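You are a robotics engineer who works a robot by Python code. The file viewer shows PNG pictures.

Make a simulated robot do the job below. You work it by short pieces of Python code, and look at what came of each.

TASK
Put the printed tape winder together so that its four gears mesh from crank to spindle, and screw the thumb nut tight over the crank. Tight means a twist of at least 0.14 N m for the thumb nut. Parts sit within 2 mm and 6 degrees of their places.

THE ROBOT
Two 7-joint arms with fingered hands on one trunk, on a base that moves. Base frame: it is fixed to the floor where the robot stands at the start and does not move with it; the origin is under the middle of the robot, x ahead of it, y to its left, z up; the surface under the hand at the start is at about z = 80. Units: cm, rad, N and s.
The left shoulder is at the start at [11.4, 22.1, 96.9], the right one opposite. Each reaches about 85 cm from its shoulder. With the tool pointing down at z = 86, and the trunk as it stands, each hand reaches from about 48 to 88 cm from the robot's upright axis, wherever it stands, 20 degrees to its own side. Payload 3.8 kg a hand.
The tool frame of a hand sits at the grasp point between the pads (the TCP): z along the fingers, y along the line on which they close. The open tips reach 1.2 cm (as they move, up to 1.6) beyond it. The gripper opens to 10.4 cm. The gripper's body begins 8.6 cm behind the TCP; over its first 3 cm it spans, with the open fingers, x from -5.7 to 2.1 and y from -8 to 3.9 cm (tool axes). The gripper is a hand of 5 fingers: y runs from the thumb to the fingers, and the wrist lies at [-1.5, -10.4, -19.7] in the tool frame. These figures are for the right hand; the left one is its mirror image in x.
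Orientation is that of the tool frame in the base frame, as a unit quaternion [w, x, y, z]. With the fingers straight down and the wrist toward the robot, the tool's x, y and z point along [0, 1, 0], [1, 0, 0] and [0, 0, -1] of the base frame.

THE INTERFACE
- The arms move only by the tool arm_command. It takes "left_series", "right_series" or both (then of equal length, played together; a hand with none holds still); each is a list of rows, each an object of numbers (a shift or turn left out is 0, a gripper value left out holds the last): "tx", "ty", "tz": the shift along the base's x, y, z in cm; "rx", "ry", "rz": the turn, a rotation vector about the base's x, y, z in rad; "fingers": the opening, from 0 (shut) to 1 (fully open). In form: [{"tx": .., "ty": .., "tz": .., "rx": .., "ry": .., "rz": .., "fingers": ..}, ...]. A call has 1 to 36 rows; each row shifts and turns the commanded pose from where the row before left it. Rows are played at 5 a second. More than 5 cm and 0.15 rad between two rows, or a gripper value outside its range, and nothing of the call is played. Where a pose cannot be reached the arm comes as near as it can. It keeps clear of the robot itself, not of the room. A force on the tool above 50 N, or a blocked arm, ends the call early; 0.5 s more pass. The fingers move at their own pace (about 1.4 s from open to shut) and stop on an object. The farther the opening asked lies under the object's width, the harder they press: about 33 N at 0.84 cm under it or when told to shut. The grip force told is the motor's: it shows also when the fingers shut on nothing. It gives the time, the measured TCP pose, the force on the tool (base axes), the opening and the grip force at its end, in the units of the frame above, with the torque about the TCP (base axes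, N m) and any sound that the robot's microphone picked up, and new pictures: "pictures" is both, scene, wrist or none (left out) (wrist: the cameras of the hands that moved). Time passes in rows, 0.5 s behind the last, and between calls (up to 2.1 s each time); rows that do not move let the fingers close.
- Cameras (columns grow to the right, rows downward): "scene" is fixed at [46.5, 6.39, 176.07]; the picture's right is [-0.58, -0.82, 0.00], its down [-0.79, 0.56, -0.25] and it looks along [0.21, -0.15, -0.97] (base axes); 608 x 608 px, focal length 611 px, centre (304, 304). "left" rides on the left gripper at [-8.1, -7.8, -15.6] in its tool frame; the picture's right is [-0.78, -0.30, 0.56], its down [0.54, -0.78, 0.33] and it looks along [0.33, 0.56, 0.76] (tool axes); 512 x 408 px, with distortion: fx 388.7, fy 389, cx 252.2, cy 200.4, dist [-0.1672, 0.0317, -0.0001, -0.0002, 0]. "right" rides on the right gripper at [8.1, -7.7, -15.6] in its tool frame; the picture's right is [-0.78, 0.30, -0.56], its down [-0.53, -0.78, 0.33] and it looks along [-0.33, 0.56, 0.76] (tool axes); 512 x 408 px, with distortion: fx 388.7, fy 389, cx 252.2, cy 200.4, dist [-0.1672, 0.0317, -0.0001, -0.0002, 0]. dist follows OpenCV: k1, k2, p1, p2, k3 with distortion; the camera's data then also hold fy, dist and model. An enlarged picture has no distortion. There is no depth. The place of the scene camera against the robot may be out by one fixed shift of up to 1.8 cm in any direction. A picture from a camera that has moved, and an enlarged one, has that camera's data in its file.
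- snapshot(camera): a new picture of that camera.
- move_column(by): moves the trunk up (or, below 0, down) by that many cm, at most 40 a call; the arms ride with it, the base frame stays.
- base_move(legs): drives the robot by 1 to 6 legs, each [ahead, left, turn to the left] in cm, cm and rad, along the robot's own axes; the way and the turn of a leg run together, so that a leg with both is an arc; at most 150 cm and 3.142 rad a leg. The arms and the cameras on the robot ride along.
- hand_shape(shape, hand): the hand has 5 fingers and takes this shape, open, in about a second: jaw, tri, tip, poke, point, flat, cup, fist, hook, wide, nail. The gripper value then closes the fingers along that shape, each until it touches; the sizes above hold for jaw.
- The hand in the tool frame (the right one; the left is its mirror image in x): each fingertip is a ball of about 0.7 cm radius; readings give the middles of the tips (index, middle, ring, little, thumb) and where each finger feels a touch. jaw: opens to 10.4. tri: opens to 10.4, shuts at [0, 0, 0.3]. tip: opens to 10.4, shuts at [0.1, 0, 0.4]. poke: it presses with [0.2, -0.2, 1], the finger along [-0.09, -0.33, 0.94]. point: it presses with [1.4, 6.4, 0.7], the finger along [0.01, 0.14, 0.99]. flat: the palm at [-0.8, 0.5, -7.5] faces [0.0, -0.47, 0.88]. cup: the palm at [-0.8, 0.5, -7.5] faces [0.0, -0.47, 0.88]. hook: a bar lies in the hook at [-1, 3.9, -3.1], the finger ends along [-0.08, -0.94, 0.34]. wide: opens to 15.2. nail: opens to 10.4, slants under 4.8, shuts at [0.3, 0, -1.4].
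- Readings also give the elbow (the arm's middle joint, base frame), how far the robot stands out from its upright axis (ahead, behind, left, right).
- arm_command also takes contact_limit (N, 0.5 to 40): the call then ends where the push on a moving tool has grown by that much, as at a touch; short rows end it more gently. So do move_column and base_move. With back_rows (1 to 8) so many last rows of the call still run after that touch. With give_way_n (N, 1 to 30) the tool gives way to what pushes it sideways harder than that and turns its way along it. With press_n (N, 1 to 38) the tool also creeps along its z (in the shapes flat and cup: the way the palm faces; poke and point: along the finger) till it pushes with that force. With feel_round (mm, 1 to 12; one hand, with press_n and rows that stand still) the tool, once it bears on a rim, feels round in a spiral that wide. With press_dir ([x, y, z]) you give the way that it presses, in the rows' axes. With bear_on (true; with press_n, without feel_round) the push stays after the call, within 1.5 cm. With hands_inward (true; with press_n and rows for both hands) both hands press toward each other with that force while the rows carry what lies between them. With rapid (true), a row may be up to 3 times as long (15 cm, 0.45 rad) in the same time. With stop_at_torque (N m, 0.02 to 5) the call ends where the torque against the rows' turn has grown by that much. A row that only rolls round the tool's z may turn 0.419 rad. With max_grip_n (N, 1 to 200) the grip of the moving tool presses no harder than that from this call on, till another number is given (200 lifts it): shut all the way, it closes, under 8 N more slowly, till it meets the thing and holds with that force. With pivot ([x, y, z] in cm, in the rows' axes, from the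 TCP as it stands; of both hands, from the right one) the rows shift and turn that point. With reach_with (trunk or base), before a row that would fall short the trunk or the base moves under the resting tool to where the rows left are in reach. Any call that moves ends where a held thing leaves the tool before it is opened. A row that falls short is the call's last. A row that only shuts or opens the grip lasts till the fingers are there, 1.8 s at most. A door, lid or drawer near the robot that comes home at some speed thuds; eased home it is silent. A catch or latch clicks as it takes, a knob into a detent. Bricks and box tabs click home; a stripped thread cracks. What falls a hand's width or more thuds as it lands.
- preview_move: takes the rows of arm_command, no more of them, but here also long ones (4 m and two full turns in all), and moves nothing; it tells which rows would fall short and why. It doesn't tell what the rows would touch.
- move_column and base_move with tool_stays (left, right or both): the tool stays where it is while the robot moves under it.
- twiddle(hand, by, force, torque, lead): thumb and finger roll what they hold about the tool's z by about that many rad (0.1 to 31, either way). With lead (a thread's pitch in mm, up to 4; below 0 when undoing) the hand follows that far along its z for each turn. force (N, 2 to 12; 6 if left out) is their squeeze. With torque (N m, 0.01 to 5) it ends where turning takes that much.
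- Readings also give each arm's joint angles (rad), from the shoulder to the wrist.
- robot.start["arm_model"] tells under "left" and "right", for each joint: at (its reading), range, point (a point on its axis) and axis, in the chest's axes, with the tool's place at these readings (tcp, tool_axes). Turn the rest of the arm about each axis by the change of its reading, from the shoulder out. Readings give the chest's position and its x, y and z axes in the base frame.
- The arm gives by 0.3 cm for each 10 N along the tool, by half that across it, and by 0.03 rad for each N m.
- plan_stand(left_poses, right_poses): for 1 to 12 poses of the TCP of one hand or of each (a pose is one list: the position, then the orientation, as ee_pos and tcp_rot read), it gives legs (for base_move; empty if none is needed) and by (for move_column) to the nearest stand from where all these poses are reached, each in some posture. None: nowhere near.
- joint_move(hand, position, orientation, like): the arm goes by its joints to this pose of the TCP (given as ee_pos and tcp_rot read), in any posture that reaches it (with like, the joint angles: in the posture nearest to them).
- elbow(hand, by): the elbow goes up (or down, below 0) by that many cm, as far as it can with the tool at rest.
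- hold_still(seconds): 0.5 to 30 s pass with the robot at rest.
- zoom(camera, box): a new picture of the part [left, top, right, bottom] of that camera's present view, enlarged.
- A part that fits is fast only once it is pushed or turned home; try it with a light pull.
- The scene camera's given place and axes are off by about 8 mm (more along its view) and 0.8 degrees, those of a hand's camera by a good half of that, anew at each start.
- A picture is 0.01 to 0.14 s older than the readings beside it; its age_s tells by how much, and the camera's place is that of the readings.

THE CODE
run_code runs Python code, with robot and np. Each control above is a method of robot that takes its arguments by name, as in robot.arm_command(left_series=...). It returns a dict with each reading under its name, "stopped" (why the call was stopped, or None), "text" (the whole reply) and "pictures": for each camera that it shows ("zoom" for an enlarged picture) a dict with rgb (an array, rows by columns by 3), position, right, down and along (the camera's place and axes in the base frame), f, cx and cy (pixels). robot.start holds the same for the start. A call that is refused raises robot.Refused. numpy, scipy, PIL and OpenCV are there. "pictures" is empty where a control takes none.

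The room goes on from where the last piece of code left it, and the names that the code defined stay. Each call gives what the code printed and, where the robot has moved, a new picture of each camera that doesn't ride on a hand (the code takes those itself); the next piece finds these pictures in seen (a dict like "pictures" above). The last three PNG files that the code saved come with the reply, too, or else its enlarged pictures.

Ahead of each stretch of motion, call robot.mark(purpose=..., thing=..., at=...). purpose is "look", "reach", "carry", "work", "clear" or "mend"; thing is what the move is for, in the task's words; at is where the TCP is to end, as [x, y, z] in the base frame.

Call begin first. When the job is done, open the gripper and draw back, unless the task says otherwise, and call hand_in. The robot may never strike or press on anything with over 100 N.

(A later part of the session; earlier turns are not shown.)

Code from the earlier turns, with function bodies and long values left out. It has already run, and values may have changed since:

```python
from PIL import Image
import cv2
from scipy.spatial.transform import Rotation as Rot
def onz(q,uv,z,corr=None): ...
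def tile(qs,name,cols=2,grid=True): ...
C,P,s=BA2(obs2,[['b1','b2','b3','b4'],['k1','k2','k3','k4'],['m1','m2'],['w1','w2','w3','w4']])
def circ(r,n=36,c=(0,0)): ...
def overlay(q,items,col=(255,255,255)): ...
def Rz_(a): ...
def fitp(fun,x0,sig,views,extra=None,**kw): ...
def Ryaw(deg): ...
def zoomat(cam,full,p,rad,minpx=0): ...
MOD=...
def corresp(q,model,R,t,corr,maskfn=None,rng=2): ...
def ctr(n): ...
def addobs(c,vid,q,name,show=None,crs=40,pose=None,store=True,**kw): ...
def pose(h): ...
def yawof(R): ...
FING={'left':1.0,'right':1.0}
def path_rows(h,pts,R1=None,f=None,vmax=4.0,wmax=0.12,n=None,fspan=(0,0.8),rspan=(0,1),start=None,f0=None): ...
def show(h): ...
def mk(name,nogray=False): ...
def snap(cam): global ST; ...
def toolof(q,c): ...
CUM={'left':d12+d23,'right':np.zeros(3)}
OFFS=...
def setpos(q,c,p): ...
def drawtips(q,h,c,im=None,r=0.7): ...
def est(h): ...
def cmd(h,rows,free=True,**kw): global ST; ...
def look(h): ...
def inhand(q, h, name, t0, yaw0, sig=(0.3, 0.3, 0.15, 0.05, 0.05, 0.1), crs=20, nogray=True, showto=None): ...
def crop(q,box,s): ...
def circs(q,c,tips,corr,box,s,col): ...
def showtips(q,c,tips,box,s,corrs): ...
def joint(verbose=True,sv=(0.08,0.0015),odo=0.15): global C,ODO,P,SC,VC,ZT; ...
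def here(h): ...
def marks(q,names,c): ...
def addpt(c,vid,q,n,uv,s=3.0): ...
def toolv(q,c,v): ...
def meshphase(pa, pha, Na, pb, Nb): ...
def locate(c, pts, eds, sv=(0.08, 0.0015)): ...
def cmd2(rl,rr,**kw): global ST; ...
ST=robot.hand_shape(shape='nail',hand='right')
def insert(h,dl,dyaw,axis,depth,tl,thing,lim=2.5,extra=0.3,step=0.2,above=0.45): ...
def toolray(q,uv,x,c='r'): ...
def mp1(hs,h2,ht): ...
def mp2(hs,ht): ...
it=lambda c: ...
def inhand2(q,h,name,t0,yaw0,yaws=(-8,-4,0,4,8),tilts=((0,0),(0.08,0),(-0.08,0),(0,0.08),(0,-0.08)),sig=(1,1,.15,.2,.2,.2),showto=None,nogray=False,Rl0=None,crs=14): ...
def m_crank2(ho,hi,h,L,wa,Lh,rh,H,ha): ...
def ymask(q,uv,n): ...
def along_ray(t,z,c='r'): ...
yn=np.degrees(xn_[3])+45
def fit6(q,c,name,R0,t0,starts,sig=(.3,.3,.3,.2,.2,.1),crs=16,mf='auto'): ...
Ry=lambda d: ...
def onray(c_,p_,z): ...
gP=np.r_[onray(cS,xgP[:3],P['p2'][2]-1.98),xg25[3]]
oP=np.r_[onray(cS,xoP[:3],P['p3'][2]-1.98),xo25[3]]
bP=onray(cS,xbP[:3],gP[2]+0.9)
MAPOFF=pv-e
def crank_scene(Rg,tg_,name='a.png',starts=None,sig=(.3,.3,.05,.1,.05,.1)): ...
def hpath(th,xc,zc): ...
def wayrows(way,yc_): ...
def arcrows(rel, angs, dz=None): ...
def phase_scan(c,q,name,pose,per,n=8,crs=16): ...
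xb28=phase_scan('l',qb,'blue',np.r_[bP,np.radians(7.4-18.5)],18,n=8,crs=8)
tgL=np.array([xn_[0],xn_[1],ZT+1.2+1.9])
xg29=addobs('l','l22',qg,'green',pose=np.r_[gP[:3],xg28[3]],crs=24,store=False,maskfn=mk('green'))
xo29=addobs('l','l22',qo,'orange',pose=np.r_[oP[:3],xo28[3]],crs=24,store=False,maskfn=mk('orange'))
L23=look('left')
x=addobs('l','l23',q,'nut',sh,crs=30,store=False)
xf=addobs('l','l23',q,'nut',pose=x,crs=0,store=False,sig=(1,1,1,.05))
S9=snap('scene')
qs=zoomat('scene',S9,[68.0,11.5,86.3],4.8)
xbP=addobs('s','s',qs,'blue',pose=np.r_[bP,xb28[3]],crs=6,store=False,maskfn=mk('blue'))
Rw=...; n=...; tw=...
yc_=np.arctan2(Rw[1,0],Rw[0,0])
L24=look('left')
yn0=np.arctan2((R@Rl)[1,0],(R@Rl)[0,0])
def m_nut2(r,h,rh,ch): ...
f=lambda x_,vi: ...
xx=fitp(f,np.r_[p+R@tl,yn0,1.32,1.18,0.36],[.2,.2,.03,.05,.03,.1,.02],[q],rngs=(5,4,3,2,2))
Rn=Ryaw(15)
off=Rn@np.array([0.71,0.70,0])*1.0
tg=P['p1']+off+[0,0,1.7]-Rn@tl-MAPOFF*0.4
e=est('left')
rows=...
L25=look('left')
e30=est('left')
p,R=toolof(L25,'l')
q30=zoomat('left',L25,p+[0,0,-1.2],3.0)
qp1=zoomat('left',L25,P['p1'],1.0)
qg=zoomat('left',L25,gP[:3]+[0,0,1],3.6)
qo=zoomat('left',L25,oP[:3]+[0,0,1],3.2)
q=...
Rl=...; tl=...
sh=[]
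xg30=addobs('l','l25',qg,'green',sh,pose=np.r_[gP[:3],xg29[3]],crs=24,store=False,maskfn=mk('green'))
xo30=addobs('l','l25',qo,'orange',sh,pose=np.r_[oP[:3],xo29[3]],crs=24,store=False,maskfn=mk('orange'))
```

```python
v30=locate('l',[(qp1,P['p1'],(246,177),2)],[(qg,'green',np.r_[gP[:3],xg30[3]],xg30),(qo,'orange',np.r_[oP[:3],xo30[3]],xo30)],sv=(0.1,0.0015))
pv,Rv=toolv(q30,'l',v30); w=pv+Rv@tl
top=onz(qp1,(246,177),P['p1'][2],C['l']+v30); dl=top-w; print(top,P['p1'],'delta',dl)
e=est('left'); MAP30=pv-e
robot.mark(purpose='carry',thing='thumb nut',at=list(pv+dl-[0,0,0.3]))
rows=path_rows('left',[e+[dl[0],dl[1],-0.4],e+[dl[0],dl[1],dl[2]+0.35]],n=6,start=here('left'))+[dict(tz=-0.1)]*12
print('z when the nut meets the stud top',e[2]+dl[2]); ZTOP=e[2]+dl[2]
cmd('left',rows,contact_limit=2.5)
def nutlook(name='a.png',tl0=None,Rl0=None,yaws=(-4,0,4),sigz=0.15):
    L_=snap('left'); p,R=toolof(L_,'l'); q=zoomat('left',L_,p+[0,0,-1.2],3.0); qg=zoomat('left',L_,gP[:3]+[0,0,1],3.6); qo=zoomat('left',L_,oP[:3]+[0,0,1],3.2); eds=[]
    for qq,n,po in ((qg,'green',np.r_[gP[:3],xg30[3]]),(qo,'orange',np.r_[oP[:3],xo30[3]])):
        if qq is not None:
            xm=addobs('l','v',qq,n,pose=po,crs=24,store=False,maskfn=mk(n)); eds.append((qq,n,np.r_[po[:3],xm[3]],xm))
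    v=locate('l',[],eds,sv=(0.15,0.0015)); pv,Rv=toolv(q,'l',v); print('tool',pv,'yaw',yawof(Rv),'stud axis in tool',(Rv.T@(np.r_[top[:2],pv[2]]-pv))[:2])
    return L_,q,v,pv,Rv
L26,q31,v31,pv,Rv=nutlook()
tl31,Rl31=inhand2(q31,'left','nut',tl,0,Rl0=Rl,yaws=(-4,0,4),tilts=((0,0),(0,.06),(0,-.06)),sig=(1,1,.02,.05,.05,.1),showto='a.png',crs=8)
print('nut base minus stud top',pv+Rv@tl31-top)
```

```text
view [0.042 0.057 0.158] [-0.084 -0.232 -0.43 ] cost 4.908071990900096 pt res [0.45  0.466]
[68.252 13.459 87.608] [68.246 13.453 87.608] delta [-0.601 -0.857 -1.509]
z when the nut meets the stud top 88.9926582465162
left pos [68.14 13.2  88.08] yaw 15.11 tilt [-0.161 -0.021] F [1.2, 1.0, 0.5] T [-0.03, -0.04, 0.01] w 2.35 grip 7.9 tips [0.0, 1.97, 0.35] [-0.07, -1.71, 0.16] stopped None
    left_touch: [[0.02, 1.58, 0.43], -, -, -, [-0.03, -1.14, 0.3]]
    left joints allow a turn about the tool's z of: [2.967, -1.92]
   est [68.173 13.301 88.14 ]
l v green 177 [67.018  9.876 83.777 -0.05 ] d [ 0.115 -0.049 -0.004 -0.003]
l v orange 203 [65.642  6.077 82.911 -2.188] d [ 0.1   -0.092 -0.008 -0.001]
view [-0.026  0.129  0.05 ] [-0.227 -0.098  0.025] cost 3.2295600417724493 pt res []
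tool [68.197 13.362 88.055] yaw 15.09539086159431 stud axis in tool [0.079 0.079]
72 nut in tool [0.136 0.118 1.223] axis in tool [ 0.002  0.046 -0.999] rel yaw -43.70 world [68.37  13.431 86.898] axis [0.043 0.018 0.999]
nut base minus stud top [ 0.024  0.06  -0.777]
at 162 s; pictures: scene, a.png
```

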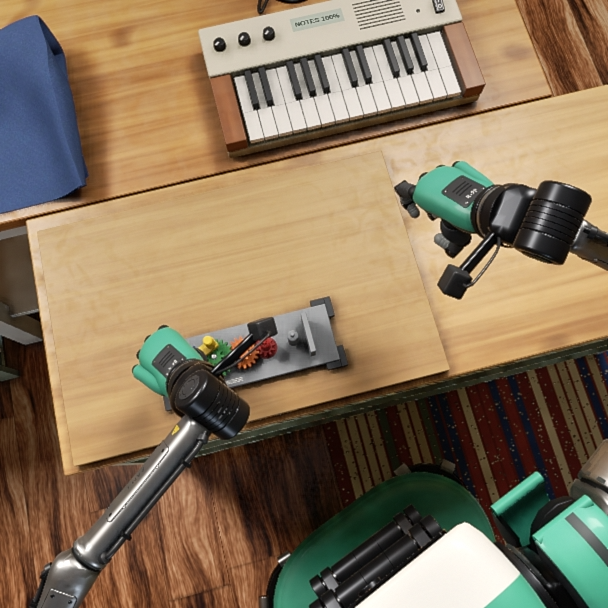

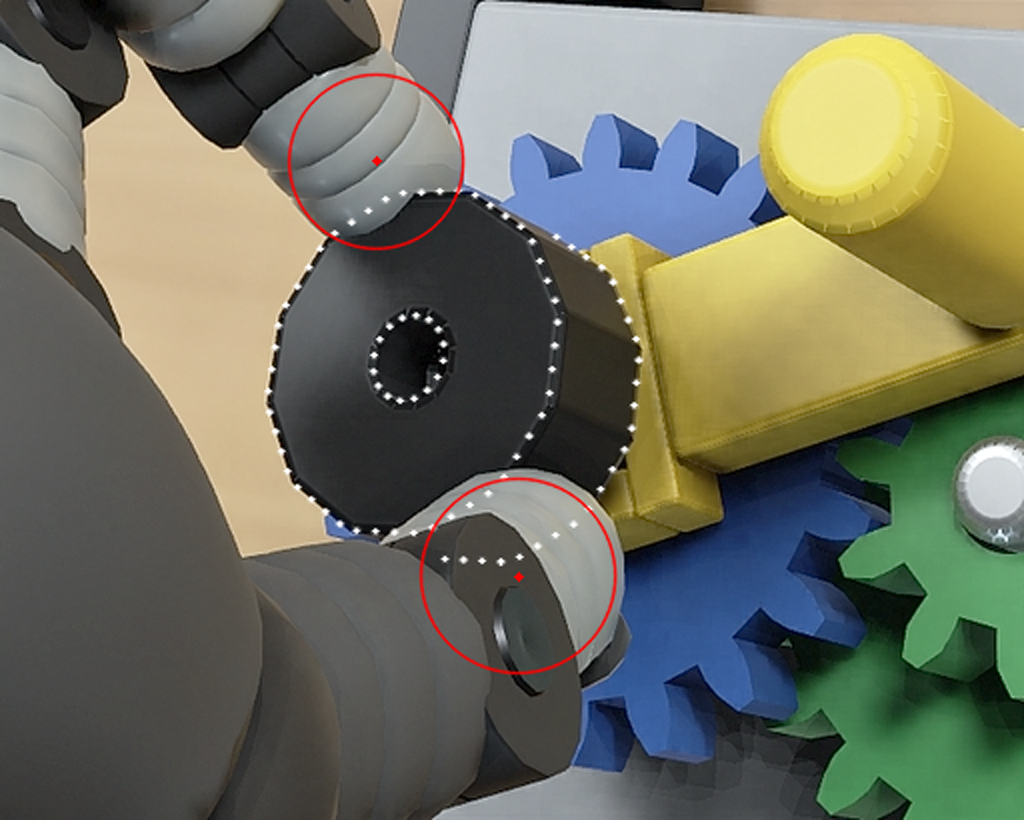

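```python
robot.mark(purpose='carry',thing='thumb nut',at=list(pv+[0.05,0.05,-0.2]))
cmd('left',[dict(tx=0.05,ty=0.05,tz=-0.05)]+[dict(tz=-0.07)]*7+[{},{}],contact_limit=2.5)
L27,q32,v32,pv,Rv=nutlook()
tl32,Rl32=inhand2(q32,'left','nut',tl31,0,Rl0=Rl31,yaws=(-4,0,4),tilts=((0,0),(0,.06),(0,-.06)),sig=(1,1,.05,.05,.05,.1),showto='a.png',crs=8)
print('nut base minus stud top',pv+Rv@tl32-top)
```

```text
left pos [68.16 13.29 87.96] yaw 15.11 tilt [-0.161 -0.021] F [1.2, -0.1, 1.9] T [0.01, 0.02, 0.04] w 2.28 grip 7.2 tips [0.0, 1.97, 0.35] [0.0, -1.74, 0.35] stopped stopped in row 7 (left hand): the force on the tool changed by as much as was asked; the commanded pose now lies on the row's line, as far along as the tool got
    left_touch: [[0.04, 1.46, 0.39], -, -, -, [-0.05, -1.17, 0.24]]
    left joints allow a turn about the tool's z of: [2.967, -1.92]
    stopped in row 7 (left hand): the force on the tool changed by as much as was asked; the commanded pose now lies on the row's line, as far along as the tool got
   est [68.16 13.29 87.96]
l v green 181 [66.912  9.821 83.788 -0.049] d [ 0.009 -0.104  0.006 -0.003]
l v orange 206 [65.532  6.001 82.915 -2.187] d [-0.01  -0.169 -0.005 -0.001]
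view [-0.057  0.079  0.2  ] [-0.051 -0.252  0.008] cost 4.932212048758591 pt res []
tool [68.25  13.383 87.936] yaw 15.099937501495493 stud axis in tool [0.072 0.022]
72 nut in tool [0.165 0.09  1.22 ] axis in tool [-0.028  0.04  -0.999] rel yaw -43.58 world [68.271 13.39  86.86 ] axis [ 0.044 -0.012  0.999]
nut base minus stud top [ 0.044  0.103 -0.892]
at 164 s; pictures: scene, a.png
```

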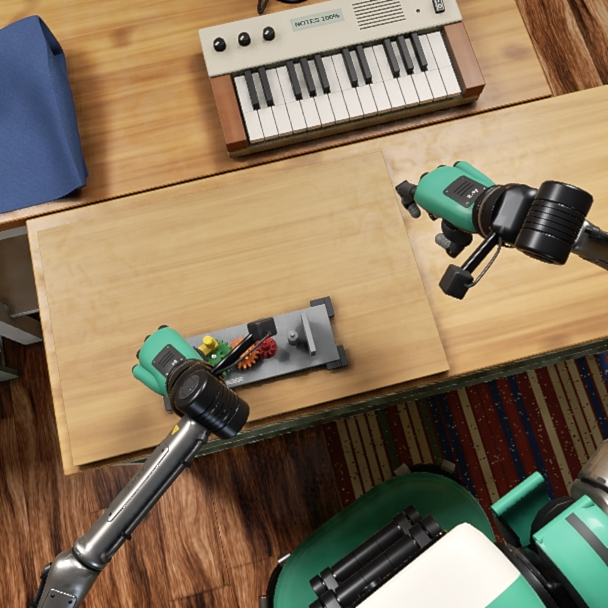

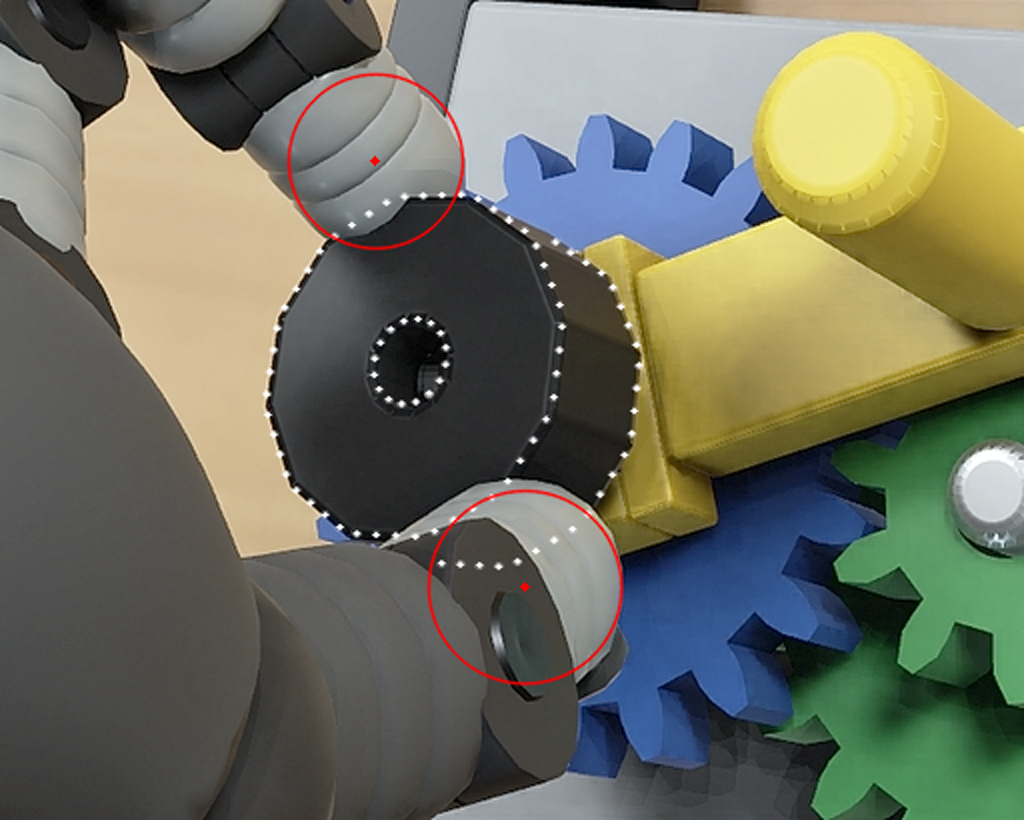

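```python
robot.mark(purpose='work',thing='thumb nut',at=list(pv-[0,0,0.3]))
ST=robot.twiddle(hand='left',by=12.0,lead=1.0,torque=0.18); show('left'); print(ST['clock'])
L28,q33,v33,pv,Rv=nutlook()
def nutfit(q,v,z0,name='a.png'):
    c_=C['l']+v; best=None
    for a in np.radians([0,6,12,18,24]):
        for dz in (0,-0.15):
            f=lambda x,vi:(MOD['nut'],Rot.from_rotvec([x[4],x[5],0]).as_matrix()@Rz_(x[3]),x[:3],c_)
            x=fitp(f,[top[0],top[1],z0+dz,a,0,0],[.01,.01,.3,.1,.02,.02],[q],rngs=(8,6,4,3,2,2),verbose=False); m,Rw,tw,_=f(x,0); n=len(corresp(q,m,Rw,tw,c_,None,rng=1.25)[0])
            if best is None or n>best[0]: best=(n,x,f(x,0))
    n,x,it=best; print('nut',n,'base rel stud top',x[:3]-top,'phase',np.degrees(x[3])%30,'tilt',np.degrees(x[4:]))
    qq=dict(q); qq['rgb']=np.clip((q['rgb']/255.)**0.7*255,0,255).astype(np.uint8)
    Image.fromarray(cv2.resize(overlay(qq,[it]),None,fx=2,fy=2,interpolation=cv2.INTER_CUBIC)).save(name); return x
xn33=nutfit(q33,v33,top[2]-1.0)
```

```text
left pos [68.12 13.34 87.72] yaw 15.11 tilt [-0.161 -0.021] F [0.2, 0.7, 0.9] T [0.01, -0.01, -0.02] w 3.06 grip 0.0 tips [-0.1, 2.33, 0.41] [0.04, -2.17, 0.34] stopped None
    fingers rolled: 11.973
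    strokes: 19
202.2
l v green 180 [66.899  9.909 83.783 -0.051] d [-0.004 -0.016  0.001 -0.004]
l v orange 206 [65.511  6.103 82.912 -2.19 ] d [-0.031 -0.066 -0.007 -0.004]
view [0.001 0.025 0.129] [-0.055 -0.126 -0.187] cost 3.7956057376140757 pt res []
tool [68.23  13.318 87.693] yaw 15.148008621640345 stud axis in tool [0.13  0.058]
nut 80 base rel stud top [ 0.009  0.001 -1.054] phase 16.97430360053107 tilt [-0.748  2.471]
at 202 s; pictures: scene, a.png
```

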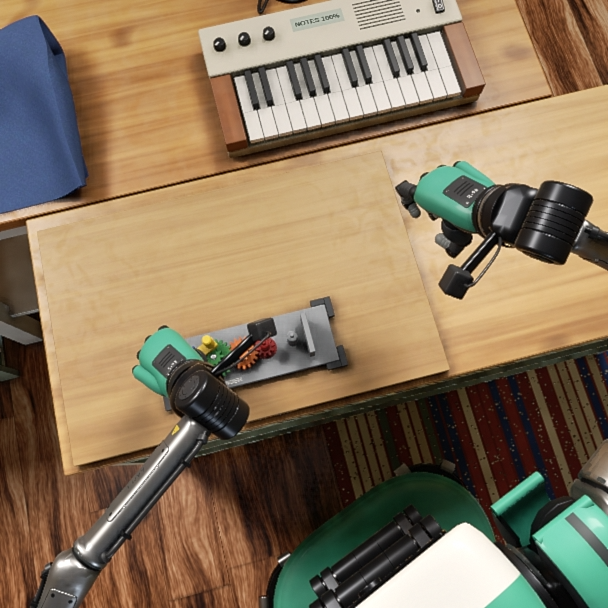

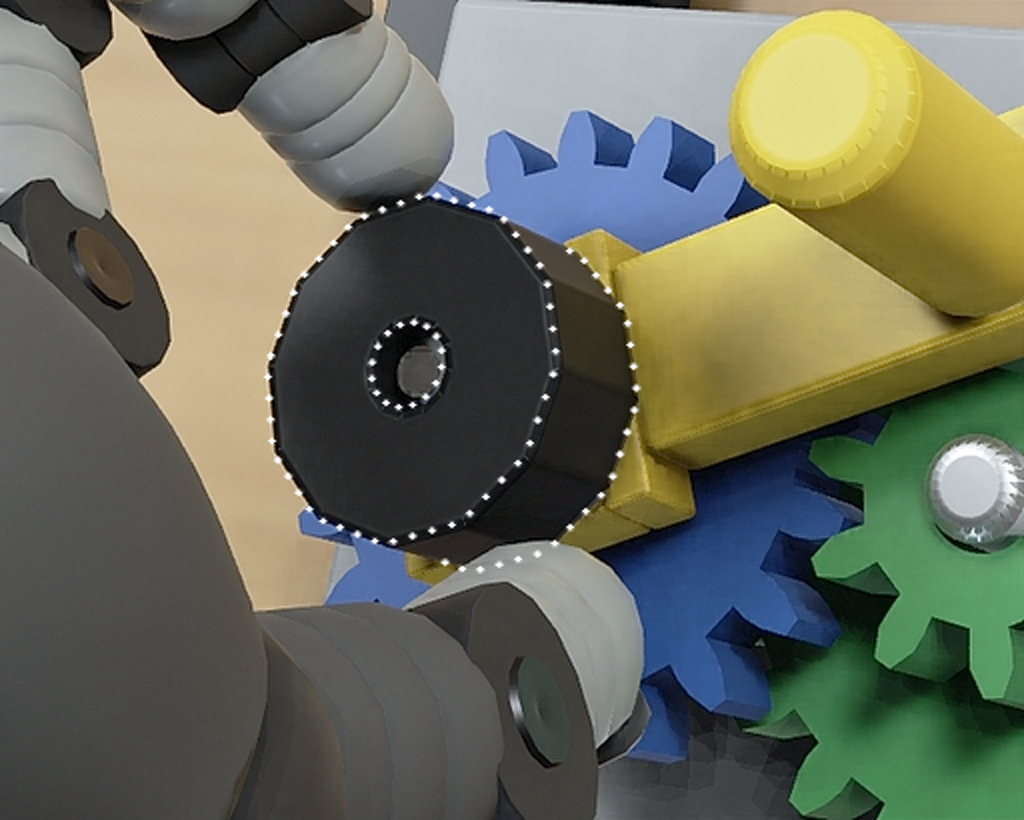

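```python
robot.mark(purpose='work',thing='thumb nut',at=list(pv-[0,0,0.18]))
ST=robot.twiddle(hand='left',by=17.0,lead=1.0,torque=0.18); show('left'); print(ST['clock'])
L29,q34,v34,pv,Rv=nutlook()
xn34=nutfit(q34,v34,top[2]-1.15)
```

```text
left pos [67.88 13.48 88.68] yaw -62.93 tilt [ 0.192 -0.307] F [-0.9, -0.2, 1.1] T [0.0, 0.0, -0.01] w 0.6 grip 7.9 tips [-0.24, 0.7, 0.34] [-0.11, -0.37, 0.14] stopped the grip shut on nothing
    left_mean force: [1.41, -1.79, 2.12]
    right_mean force: [-0.07, -0.55, -0.15]
    fingers rolled: 10.001
    strokes: 15
    stopped: the grip shut on nothing
254.6
l v green 169 [66.915  9.867 83.79  -0.076] d [ 0.012 -0.058  0.009 -0.03 ]
l v orange 175 [65.472  6.102 82.922 -2.194] d [-0.07  -0.067  0.003 -0.007]
view [0.013 0.063 0.118] [-0.355 -0.661 -1.32 ] cost 7.621902905301313 pt res []
tool [67.854 13.379 88.731] yaw -62.80437800787099 stud axis in tool [0.39  0.111]
nut 62 base rel stud top [ 0.003  0.01  -1.106] phase 13.317457952350129 tilt [-0.155  1.753]
at 255 s; pictures: scene, a.png
```

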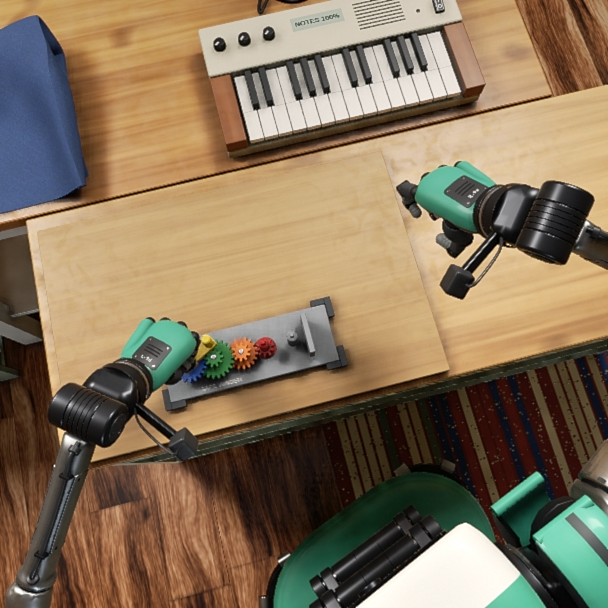

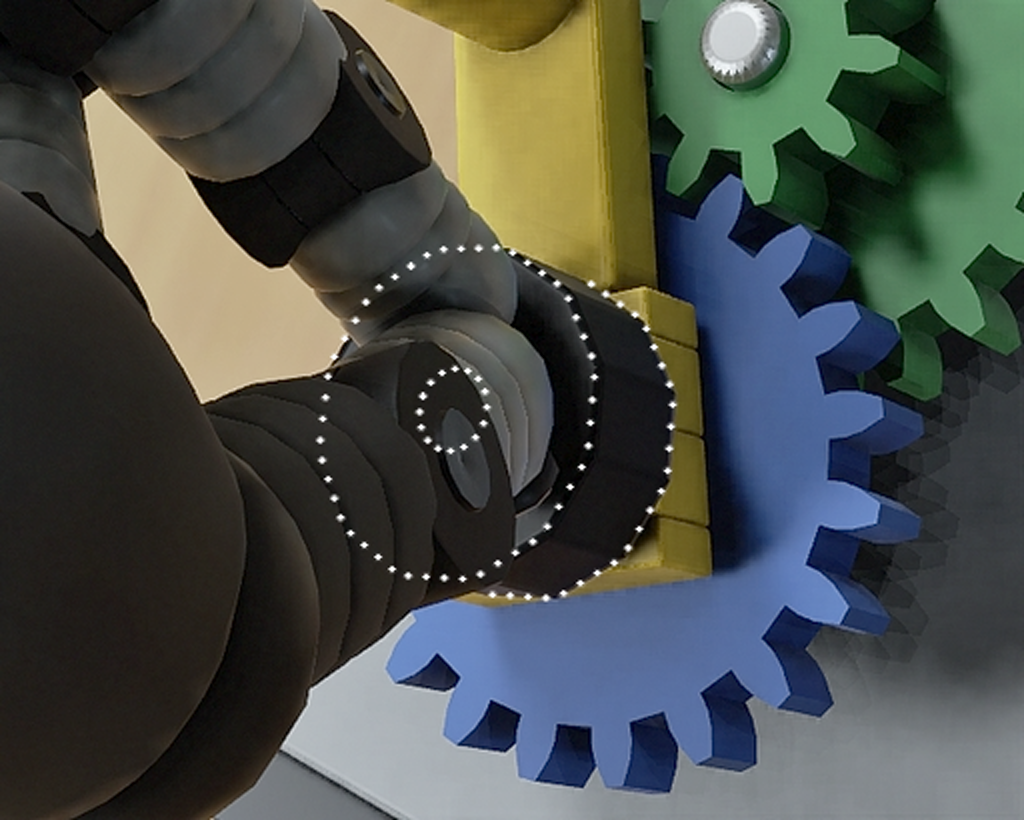

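```python
print(ST['text'])
Image.fromarray(zoomat('scene',snap('scene'),[68.0,11.5,86.3],4.8)['rgb']).save('b.png')
OFFS['left']=[pv-CUM['left']]; FING['left']=0.05
e=est('left'); Rn=Ryaw(28); tg=np.r_[top[:2],89.2]-Rn@np.array([0.0,0.03,0])
robot.mark(purpose='mend',thing='thumb nut',at=list(tg-[0,0,1.6]))
rows=[dict(tz=0.3)]+path_rows('left',[tg],Rn,f=0.36,fspan=(0.35,0.9),wmax=0.2,n=16,start=(e+[0,0,0.3],pose('left')[1]))
cmd('left',rows)
L30,q35,v35,pv,Rv=nutlook()
xn35=nutfit(q35,v35,top[2]-1.15); Image.fromarray(L30['rgb']).save('c.png')
```

```text
clock: 254.6
left_ee_pos: [67.88, 13.48, 88.68]
left_tcp_rot: [-0.001, 0.972, 0.234, 0.003]
left_wrist_force: [-0.9, -0.2, 1.1]
left_mean force: [1.41, -1.79, 2.12]
left_ft_torque: [0.0, 0.0, -0.01]
left_gripper_width: 0.6
left_grip_force: 7.9
left_shape: tip
left_fingertips: [[-0.24, 0.7, 0.34], [0.75, -0.36, -5.46], [2.52, -0.57, -6.31], [3.6, -0.77, -6.84], [-0.11, -0.37, 0.14]]
left_joint angles: [1.911, 0.705, -1.218, 1.684, 1.651, -1.276, -0.122]
left_elbow: [45.34, 45.86, 97.14]
right_ee_pos: [61.79, -22.15, 99.9]
right_tcp_rot: [0.001, 0.675, 0.738, -0.001]
right_wrist_force: [-0.6, 0.5, -1.1]
right_mean force: [-0.07, -0.55, -0.15]
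right_ft_torque: [-0.01, 0.02, 0.01]
right_gripper_width: 3.08
right_grip_force: 0.0
right_shape: nail
right_fingertips: [[0.23, 2.23, -1.31], [-0.81, -0.31, -4.75], [-2.48, -0.67, -5.64], [-3.59, -0.84, -6.17], [0.19, -2.44, -1.54]]
right_joint angles: [2.189, 1.321, -1.171, 1.96, 1.541, -1.588, 0.553]
right_elbow: [30.6, -42.8, 100.77]
trunk travel left (down, up): [-7.7, 38.0]
robot x, y, heading: [9.85, 7.07, 0.0]
stands out: [64.4, 37.9, 47.8, 55.3]
chest position: [16.81, 8.32, 98.82]
chest axes: [[0.9336, -0.0049, -0.3582], [0.0, 0.9999, -0.0136], [0.3582, 0.0127, 0.9336]]
fingers rolled: 10.001
strokes: 15
stopped: the grip shut on nothing
left pos [68.07 13.55 89.12] yaw 27.74 tilt [ 0.098 -0.059] F [-0.2, 0.0, -0.5] T [-0.01, -0.02, 0.0] w 3.52 grip 0.1 tips [0.05, 2.45, 0.46] [0.0, -2.6, 0.31] stopped None
    left joints allow a turn about the tool's z of: [3.142, -1.745]
   est [68.148 13.497 89.16 ]
l v green 187 [66.867  9.96  83.778 -0.077] d [-0.037  0.035 -0.003 -0.031]
l v orange 210 [65.442  6.201 82.912 -2.191] d [-0.099  0.031 -0.007 -0.005]
view [ 0.043 -0.056  0.034] [-0.21  -0.229 -0.845] cost 4.868313480603335 pt res []
tool [68.267 13.469 89.101] yaw 27.8852565941952 stud axis in tool [-0.002 -0.018]
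nut 87 base rel stud top [ 0.014 -0.001 -1.175] phase 13.782032860451887 tilt [0.218 0.501]
at 259 s; pictures: scene, b.png, a.png, c.png
```

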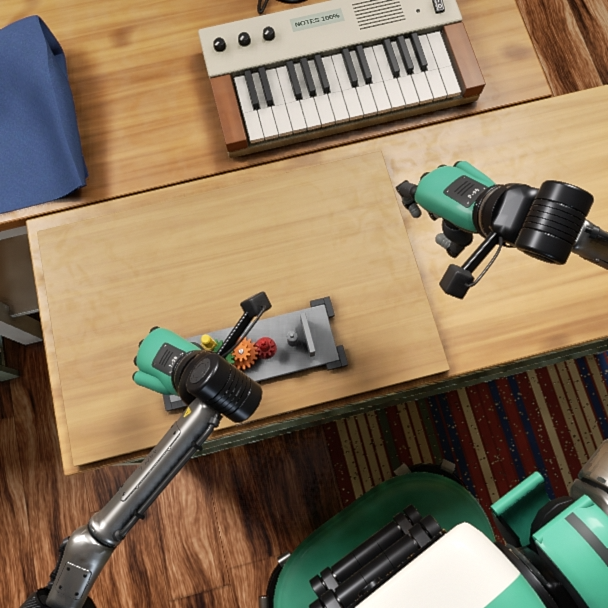

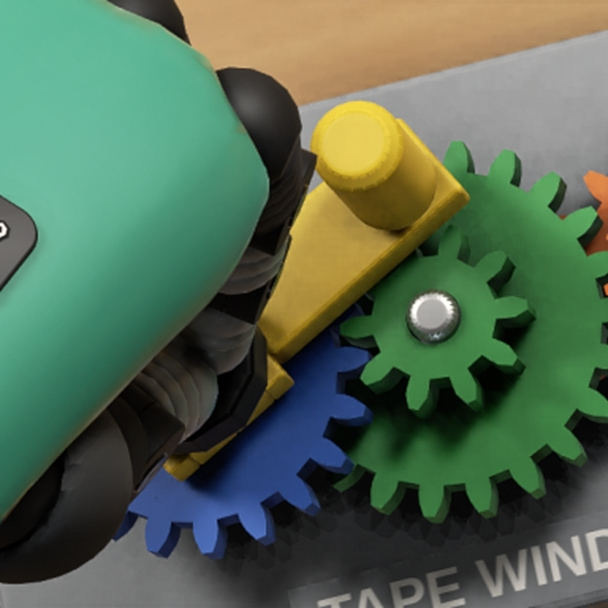

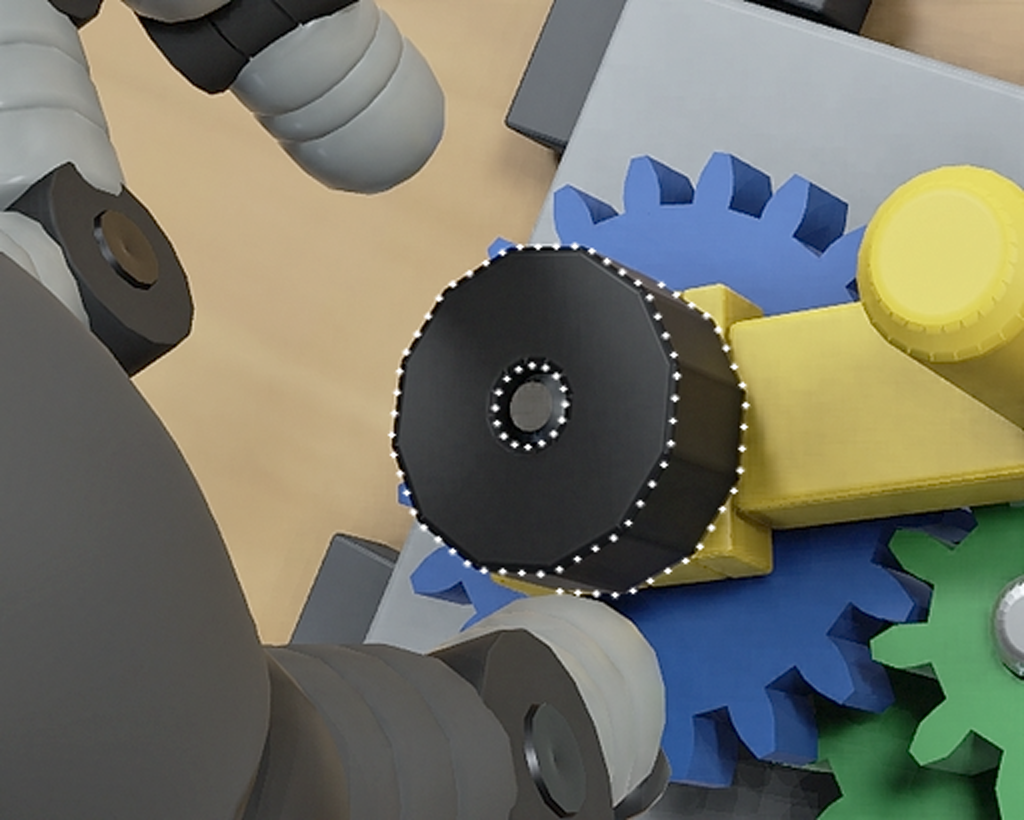

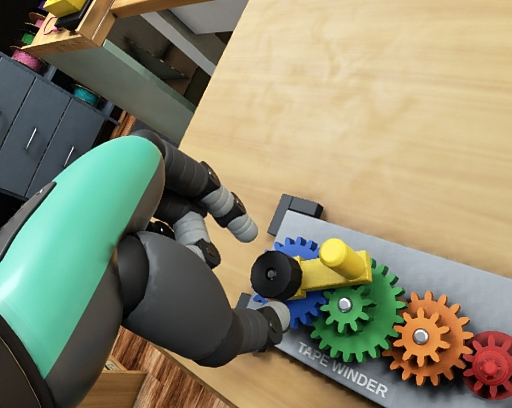

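```python
OFFS['left']=[pv-CUM['left']]; e=est('left'); R=pose('left')[1]; Rn=Rz_(np.radians(28.8-yawof(Rv)))@R
tg=np.r_[top[:2],87.33]-Rn@np.array([-0.03,0.02,0])
robot.mark(purpose='reach',thing='thumb nut',at=list(tg))
cmd('left',path_rows('left',[tg],Rn,n=5,start=(e,R)),contact_limit=3)
def torq(n=6):
    global ST
    T=[];F=[]
    for i in range(n):
        ST=robot.hold_still(seconds=0.5); T.append(ST['left_ft_torque']); F.append(ST['left_mean force'])
    T=np.array(T); print('Tz',T[:,2],'mean',T.mean(0),'F',np.mean(F,0),'grip',ST['left_grip_force'],'yaw %.1f'%yawof(pose('left')[1])); return T[:,2].mean()
if ST['stopped'] is None:
    cmd('left',[dict(fingers=0.0)],max_grip_n=16)
    t0=torq(2)
    robot.mark(purpose='work',thing='thumb nut',at=list(tg))
    cmd('left',[dict(rz=-0.025)]*32,stop_at_torque=0.16)
    t1=torq(3)
L31,q36,v36,pv,Rv=nutlook()
xn36=nutfit(q36,v36,top[2]-1.18)
```

```text
left pos [68.19 13.68 87.44] yaw 28.66 tilt [-0.077 -0.354] F [-0.1, 0.2, 0.5] T [-0.02, 0.01, -0.01] w 3.52 grip 0.0 tips [0.05, 2.45, 0.46] [0.0, -2.6, 0.31] stopped None
    left joints allow a turn about the tool's z of: [3.316, -1.745]
   est [68.205 13.578 87.385]
left pos [68.21 13.7  87.42] yaw 28.66 tilt [-0.018 -0.256] F [0.6, 0.7, 1.2] T [0.01, -0.03, 0.0] w 2.09 grip 15.7 tips [0.01, 1.79, 0.43] [-0.03, -1.7, 0.3] stopped None
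    left_mean force: [0.0, 0.13, 0.1]
    left_touch: [[0.0, 1.33, 0.4], -, -, -, [0.01, -1.27, 0.27]]
    right_mean force: [0.29, 0.02, -0.05]
    left joints allow a turn about the tool's z of: [3.316, -1.745]
   est [68.207 13.618 87.397]
Tz [-0.01  0.02] mean [ 0.01  -0.025  0.005] F [-0.33  0.05  0.09] grip 15.7 yaw 28.7
left pos [68.17 13.68 87.45] yaw 17.25 tilt [ 0.117 -0.228] F [0.2, 3.1, -0.7] T [0.05, 0.01, 0.22] w 2.0 grip 16.1 tips [-0.19, 1.8, 0.45] [-0.21, -1.73, 0.3] stopped stopped in row 10 (left hand): the torque grew by the amount asked; the commanded pose is now the measured one
    left_touch: [[-0.14, 1.5, 0.45], -, -, -, [-0.1, -1.19, 0.31]]
    left joints allow a turn about the tool's z of: [3.142, -2.094]
    stopped in row 10 (left hand): the torque grew by the amount asked; the commanded pose is now the measured one
   est [68.17 13.68 87.45]
Tz [0.26 0.25 0.21] mean [ 0.023 -0.013  0.24 ] F [ 0.387  2.75  -0.013] grip 16.6 yaw 17.2
l v green 187 [66.979  9.73  83.778 -0.082] d [ 0.076 -0.195 -0.003 -0.036]
l v orange 199 [65.536  5.979 82.911 -2.196] d [-0.006 -0.191 -0.008 -0.01 ]
view [-0.141  0.088  0.106] [-0.592 -0.652 -0.956] cost 8.671134057950415 pt res []
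tool [68.127 13.709 87.354] yaw 17.39671334057845 stud axis in tool [-0.277  0.044]
nut 73 base rel stud top [ 0.019 -0.009 -1.173] phase 5.589381475675438 tilt [0.43 1.95]
at 267 s; pictures: scene, a.png
```

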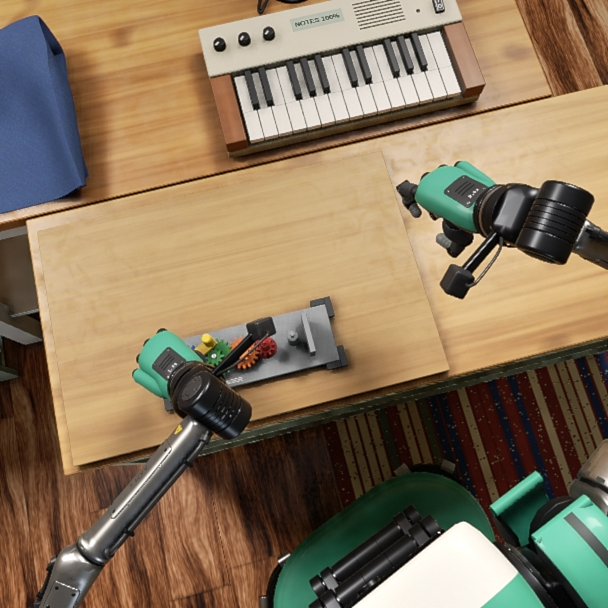

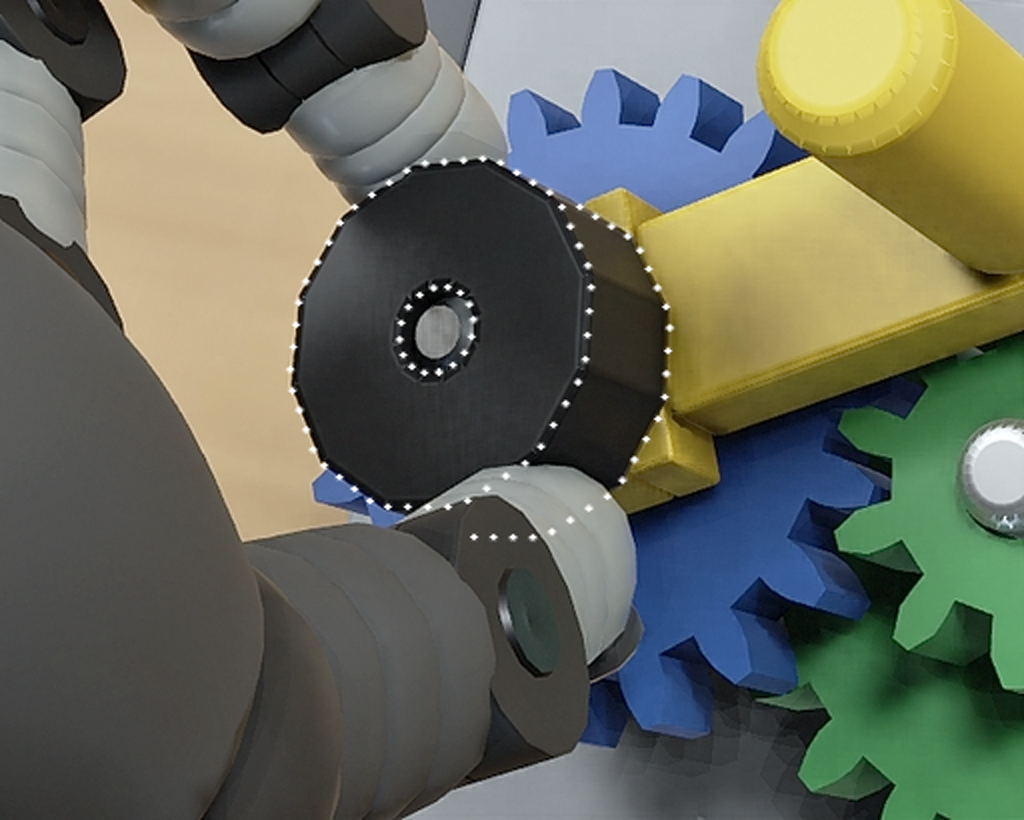

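```python
import inspect
print(ST if len(str(ST))<1500 else str(ST)[:1500])
print(here('left'))
```

```text
{'stopped': None, 'text': 'clock: 267.1\nleft_ee_pos: [68.05, 13.72, 87.37]\nleft_tcp_rot: [0.003, 0.593, 0.805, 0.002]\nleft_wrist_force: [1.2, 4.6, 0.2]\nleft_mean force: [0.11, 3.02, 0.18]\nleft_ft_torque: [0.03, -0.04, 0.21]\nleft_gripper_width: 2.04\nleft_grip_force: 16.6\nleft_shape: tip\nleft_fingertips: [[-0.43, 1.77, 0.56], [0.89, -0.17, -5.86], [2.44, -0.38, -6.68], [3.72, -0.55, -7.12], [-0.22, -1.7, 0.33]]\nleft_touch: [[-0.38, 1.55, 0.42], -, -, -, [-0.14, -1.27, 0.33]]\nleft_joint angles: [2.173, 0.527, -1.541, 1.831, 1.147, -1.681, 1.545]\nleft_elbow: [47.26, 41.39, 102.92]\nright_ee_pos: [61.8, -22.18, 99.89]\nright_tcp_rot: [0.001, 0.675, 0.738, -0.002]\nright_wrist_force: [0.7, 0.4, -0.4]\nright_mean force: [0.32, 0.21, -0.07]\nright_ft_torque: [0.02, -0.04, 0.02]\nright_gripper_width: 3.08\nright_grip_force: 0.0\nright_shape: nail\nright_fingertips: [[0.23, 2.23, -1.31], [-0.81, -0.31, -4.75], [-2.48, -0.67, -5.64], [-3.59, -0.84, -6.17], [0.19, -2.44, -1.54]]\nright_joint angles: [2.192, 1.321, -1.168, 1.958, 1.543, -1.592, 0.552]\nright_elbow: [30.74, -43.03, 100.69]\ntrunk travel left (down, up): [-7.6, 38.1]\nrobot x, y, heading: [9.85, 7.07, 0.0]\nstands out: [62.7, 37.9, 41.7, 55.3]\nchest position: [16.82, 8.37, 98.71]\nchest axes: [[0.9328, -0.0051, -0.3604], [0.0001, 0.9999, -0.0141], [0.3605, 0.0131, 0.9327]]', 'clock': 267.1, 'left_ee_pos': [68.05, 13.72, 87.37], 'left_tcp_rot': [0.003, 0.593, 0.805, 0.002], 'left_wrist_force': [1.2, 4.6, 0.2], '
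(array([68.17, 13.68, 87.45]), array([[-0.296,  0.955,  0.007],
       [ 0.955,  0.296, -0.   ],
       [-0.002,  0.007, -1.   ]]))
at 267 s; pictures: none, as the robot has not moved
```

```python
robot.mark(purpose='clear',thing='thumb nut',at=[66,32,100])
rows=[dict(fingers=0.36),dict(fingers=0.36),dict(tz=0.6,fingers=0.36),dict(tz=1.4,fingers=0.36),dict(tz=2.0,fingers=0.38),dict(tz=2.2,ty=0.6,fingers=0.42),
      dict(tz=2.0,ty=1.8,tx=-0.2,fingers=0.46),dict(tz=1.6,ty=3.0,tx=-0.4,fingers=0.5),dict(tz=1.2,ty=3.8,tx=-0.5,fingers=0.54),dict(tz=0.9,ty=3.9,tx=-0.5,fingers=0.58),dict(tz=0.5,ty=3.2,tx=-0.4,fingers=0.6),dict(tz=0.2,ty=2.0,tx=-0.2,fingers=0.6)]
pv=robot.preview_move(left_series=rows); print(pv['text'][:400])
r=robot.arm_command(left_series=rows,pictures='none')
print(r['text'])
qs=snap('scene')
z=zoomat('scene',qs,[67,9.5,85],9)
from PIL import Image
Image.fromarray(z['rgb']).save('final_scene.png')
```

```text
every row is in reach
left fingertips at the last pose, as now bent (base frame): [[67.7, 32.0, 99.5], [65.4, 32.6, 105.9], [64.7, 34.1, 106.6], [64.2, 35.2, 107.1], [64.3, 31.2, 99.7]]
clock: 270.8
left_ee_pos: [65.82, 31.78, 99.86]
left_tcp_rot: [0.002, 0.597, 0.802, 0.001]
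left_wrist_force: [-0.1, -0.6, -0.6]
left_ft_torque: [0.0, 0.07, 0.01]
left_gripper_width: 6.29
left_grip_force: 0.1
left_shape: tip
left_fingertips: [[0.07, 3.82, 0.42], [0.92, -0.33, -4.73], [2.52, -0.7, -5.59], [3.67, -0.88, -6.08], [0.01, -3.91, 0.35]]
left_joint angles: [2.358, 0.986, -1.372, 1.876, 1.344, -1.765, 1.087]
left_elbow: [37.78, 51.83, 104.91]
right_ee_pos: [61.92, -22.32, 99.84]
right_tcp_rot: [0.001, 0.675, 0.738, -0.001]
right_wrist_force: [-0.2, -0.1, -0.4]
right_ft_torque: [0.03, 0.02, 0.0]
right_gripper_width: 3.08
right_grip_force: 0.1
right_shape: nail
right_fingertips: [[0.23, 2.23, -1.31], [-0.81, -0.31, -4.75], [-2.48, -0.67, -5.64], [-3.59, -0.84, -6.17], [0.19, -2.44, -1.54]]
right_joint angles: [2.197, 1.319, -1.164, 1.957, 1.545, -1.597, 0.552]
right_elbow: [30.86, -42.48, 100.21]
left joints allow a turn about the tool's z of: [2.269, -1.745]
trunk travel left (down, up): [-7.6, 38.1]
robot x, y, heading: [9.85, 7.07, 0.0]
stands out: [61.5, 37.9, 53.4, 55.3]
chest position: [16.83, 8.31, 98.61]
chest axes: [[0.9318, -0.0051, -0.3629], [0.0002, 0.9999, -0.0136], [0.3629, 0.0127, 0.9317]]
at 271 s; pictures: scene, final_scene.png
```

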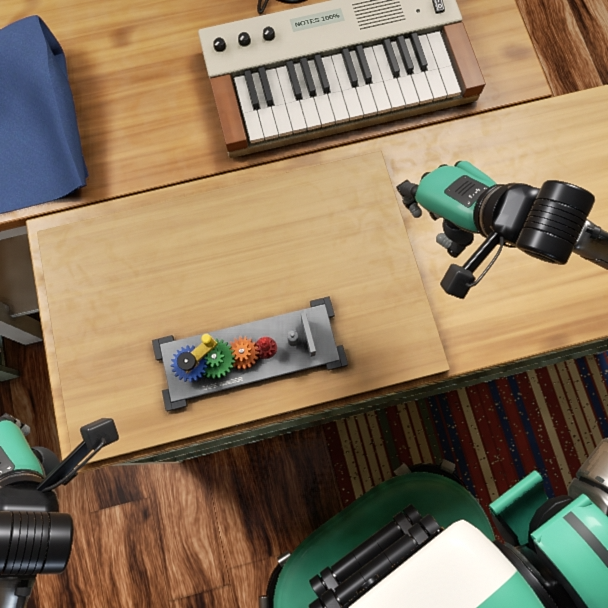

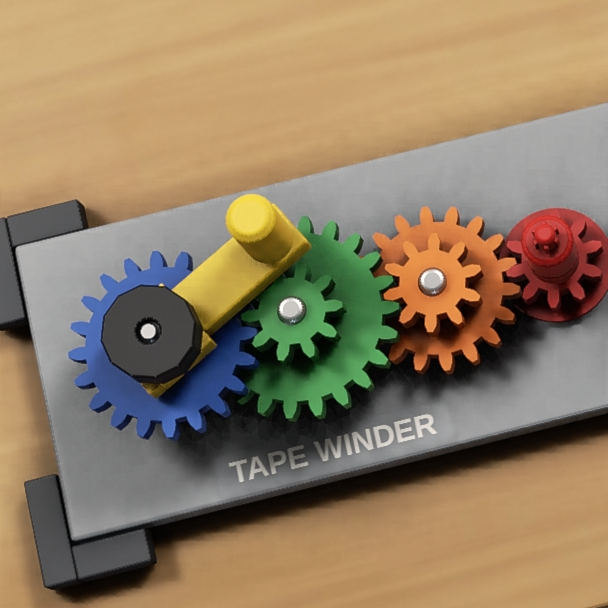

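```python
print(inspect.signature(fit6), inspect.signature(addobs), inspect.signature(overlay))
print('bP',bP,'gP',gP,'oP',oP,'xbP',xbP)
try:
    res=fit6(qs,'s','crank',Rz_(np.radians(-84)),bP+[0,0,0.82],[(Ry(a),np.zeros(3)) for a in (-2,2)],sig=(.3,.3,.03,.1,.1,.1))
    print('crank(full pic)',res)
except Exception as e: print('err',repr(e))
z2=zoomat('scene',qs,[67,9.5,85],8)
try:
    res=fit6(z2,'s','crank',Rz_(np.radians(-84)),bP+[0,0,0.82],[(Ry(a),np.zeros(3)) for a in (-2,2)],sig=(.3,.3,.03,.1,.1,.1))
    print('crank(zoom)',res)
except Exception as e: print('err',repr(e))
try:
    o=addobs('s','s',z2,'blue',pose=xbP,crs=6,store=False,maskfn=mk('blue'))
    print('blue',o if len(str(o))<800 else str(o)[:800])
except Exception as e: print('err',repr(e))
pl=snap('left')
Image.fromarray(pl['rgb']).save('final_left.png')
```

```text
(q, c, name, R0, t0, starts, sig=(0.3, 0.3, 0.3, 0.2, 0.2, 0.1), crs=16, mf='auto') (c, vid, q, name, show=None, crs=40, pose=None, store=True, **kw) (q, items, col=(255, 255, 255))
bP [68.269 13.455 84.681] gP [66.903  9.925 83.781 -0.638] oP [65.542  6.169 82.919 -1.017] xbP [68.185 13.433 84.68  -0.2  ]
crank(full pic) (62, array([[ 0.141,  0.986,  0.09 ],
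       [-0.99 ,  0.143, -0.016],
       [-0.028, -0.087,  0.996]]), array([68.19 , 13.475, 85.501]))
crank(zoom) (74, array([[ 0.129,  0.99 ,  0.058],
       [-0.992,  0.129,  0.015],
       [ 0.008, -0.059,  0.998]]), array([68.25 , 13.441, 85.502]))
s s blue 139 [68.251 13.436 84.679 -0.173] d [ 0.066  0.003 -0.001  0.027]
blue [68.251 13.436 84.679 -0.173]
at 271 s; pictures: final_left.png
```

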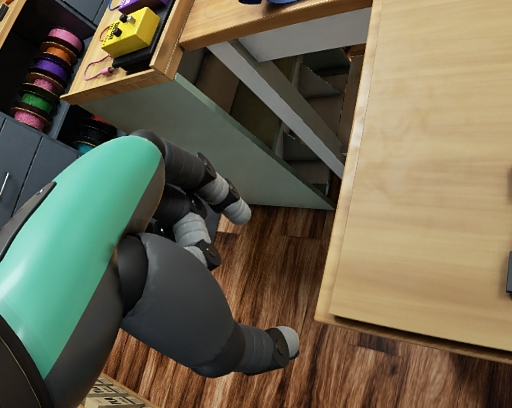

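```python
z3=zoomat('scene',qs,[68.4,11.6,86],4.6)
Image.fromarray(z3['rgb']).save('crank_close.png')
out=[]
for yaw in (-82,-84,-86):
    for a in (-3,0,3):
        try:
            res=fit6(z3,'s','crank',Rz_(np.radians(yaw)),bP+[0,0,0.82],[(Ry(a),np.zeros(3))],sig=(.3,.3,.03,.1,.1,.1))
            Rr=res[1]
            print(yaw,a,res[0],'yaw',round(np.degrees(np.arctan2(Rr[1,0],Rr[0,0])),1),'zaxis',np.round(Rr[:,2],3),'tilt',round(np.degrees(np.arccos(Rr[2,2])),1),np.round(res[2],2))
        except Exception as e: print('err',repr(e))
print(type(MOD['crank']), str(MOD['crank'])[:900])
```

```text
-82 -3 71 yaw -82.6 zaxis [0.058 0.017 0.998] tilt 3.5 [68.25 13.44 85.51]
-82 0 72 yaw -82.6 zaxis [0.058 0.017 0.998] tilt 3.5 [68.25 13.44 85.51]
-82 3 52 yaw -81.4 zaxis [ 0.025 -0.056  0.998] tilt 3.5 [68.26 13.48 85.5 ]
-84 -3 60 yaw -82.9 zaxis [-0.011  0.059  0.998] tilt 3.5 [68.28 13.4  85.5 ]
-84 0 51 yaw -82.7 zaxis [ 0.043 -0.019  0.999] tilt 2.7 [68.06 13.43 85.5 ]
-84 3 42 yaw -82.6 zaxis [-0.088 -0.052  0.995] tilt 5.8 [68.18 13.45 85.5 ]
-86 -3 52 yaw -83.2 zaxis [0.012 0.015 1.   ] tilt 1.1 [68.09 13.41 85.5 ]
-86 0 41 yaw -85.4 zaxis [ 0.049 -0.028  0.998] tilt 3.2 [68.2  13.44 85.5 ]
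-86 3 51 yaw -84.2 zaxis [-0.152 -0.036  0.988] tilt 9.0 [68.26 13.44 85.5 ]
<class 'list'> [(array([[-1.135, -1.135],
       [-0.851, -1.135],
       [-0.568, -1.135],
       [-0.284, -1.135],
       [ 0.   , -1.135],
       [ 0.284, -1.135],
       [ 0.568, -1.135],
       [ 0.851, -1.135],
       [ 1.135, -1.135],
       [ 1.135, -0.851],
       [ 1.135, -0.568],
       [ 1.135, -0.284],
       [ 1.135,  0.   ],
       [ 1.135,  0.284],
       [ 1.135,  0.568],
       [ 1.135,  0.851],
       [ 1.135,  1.135],
       [ 0.851,  1.135],
       [ 0.568,  1.135],
       [ 0.284,  1.135],
       [ 0.   ,  1.135],
       [-0.284,  1.135],
       [-0.568,  1.135],
       [-0.851,  1.135],
       [-1.135,  1.135],
       [-1.135,  0.851],
       [-1.135,  0.568],
       [-1.135,  0.284],
       [-1.135,  0.   ],
       [-1.135, -0.284],
       [-1.135, -0.568],
       [-1.135, -0.851]]), 0, 0.7, 'tb'), (array([[-0.752, -0.752],
       [-0.501, -0.752],
       [-0.251, -0.752],
at 271 s; pictures: crank_close.png
```

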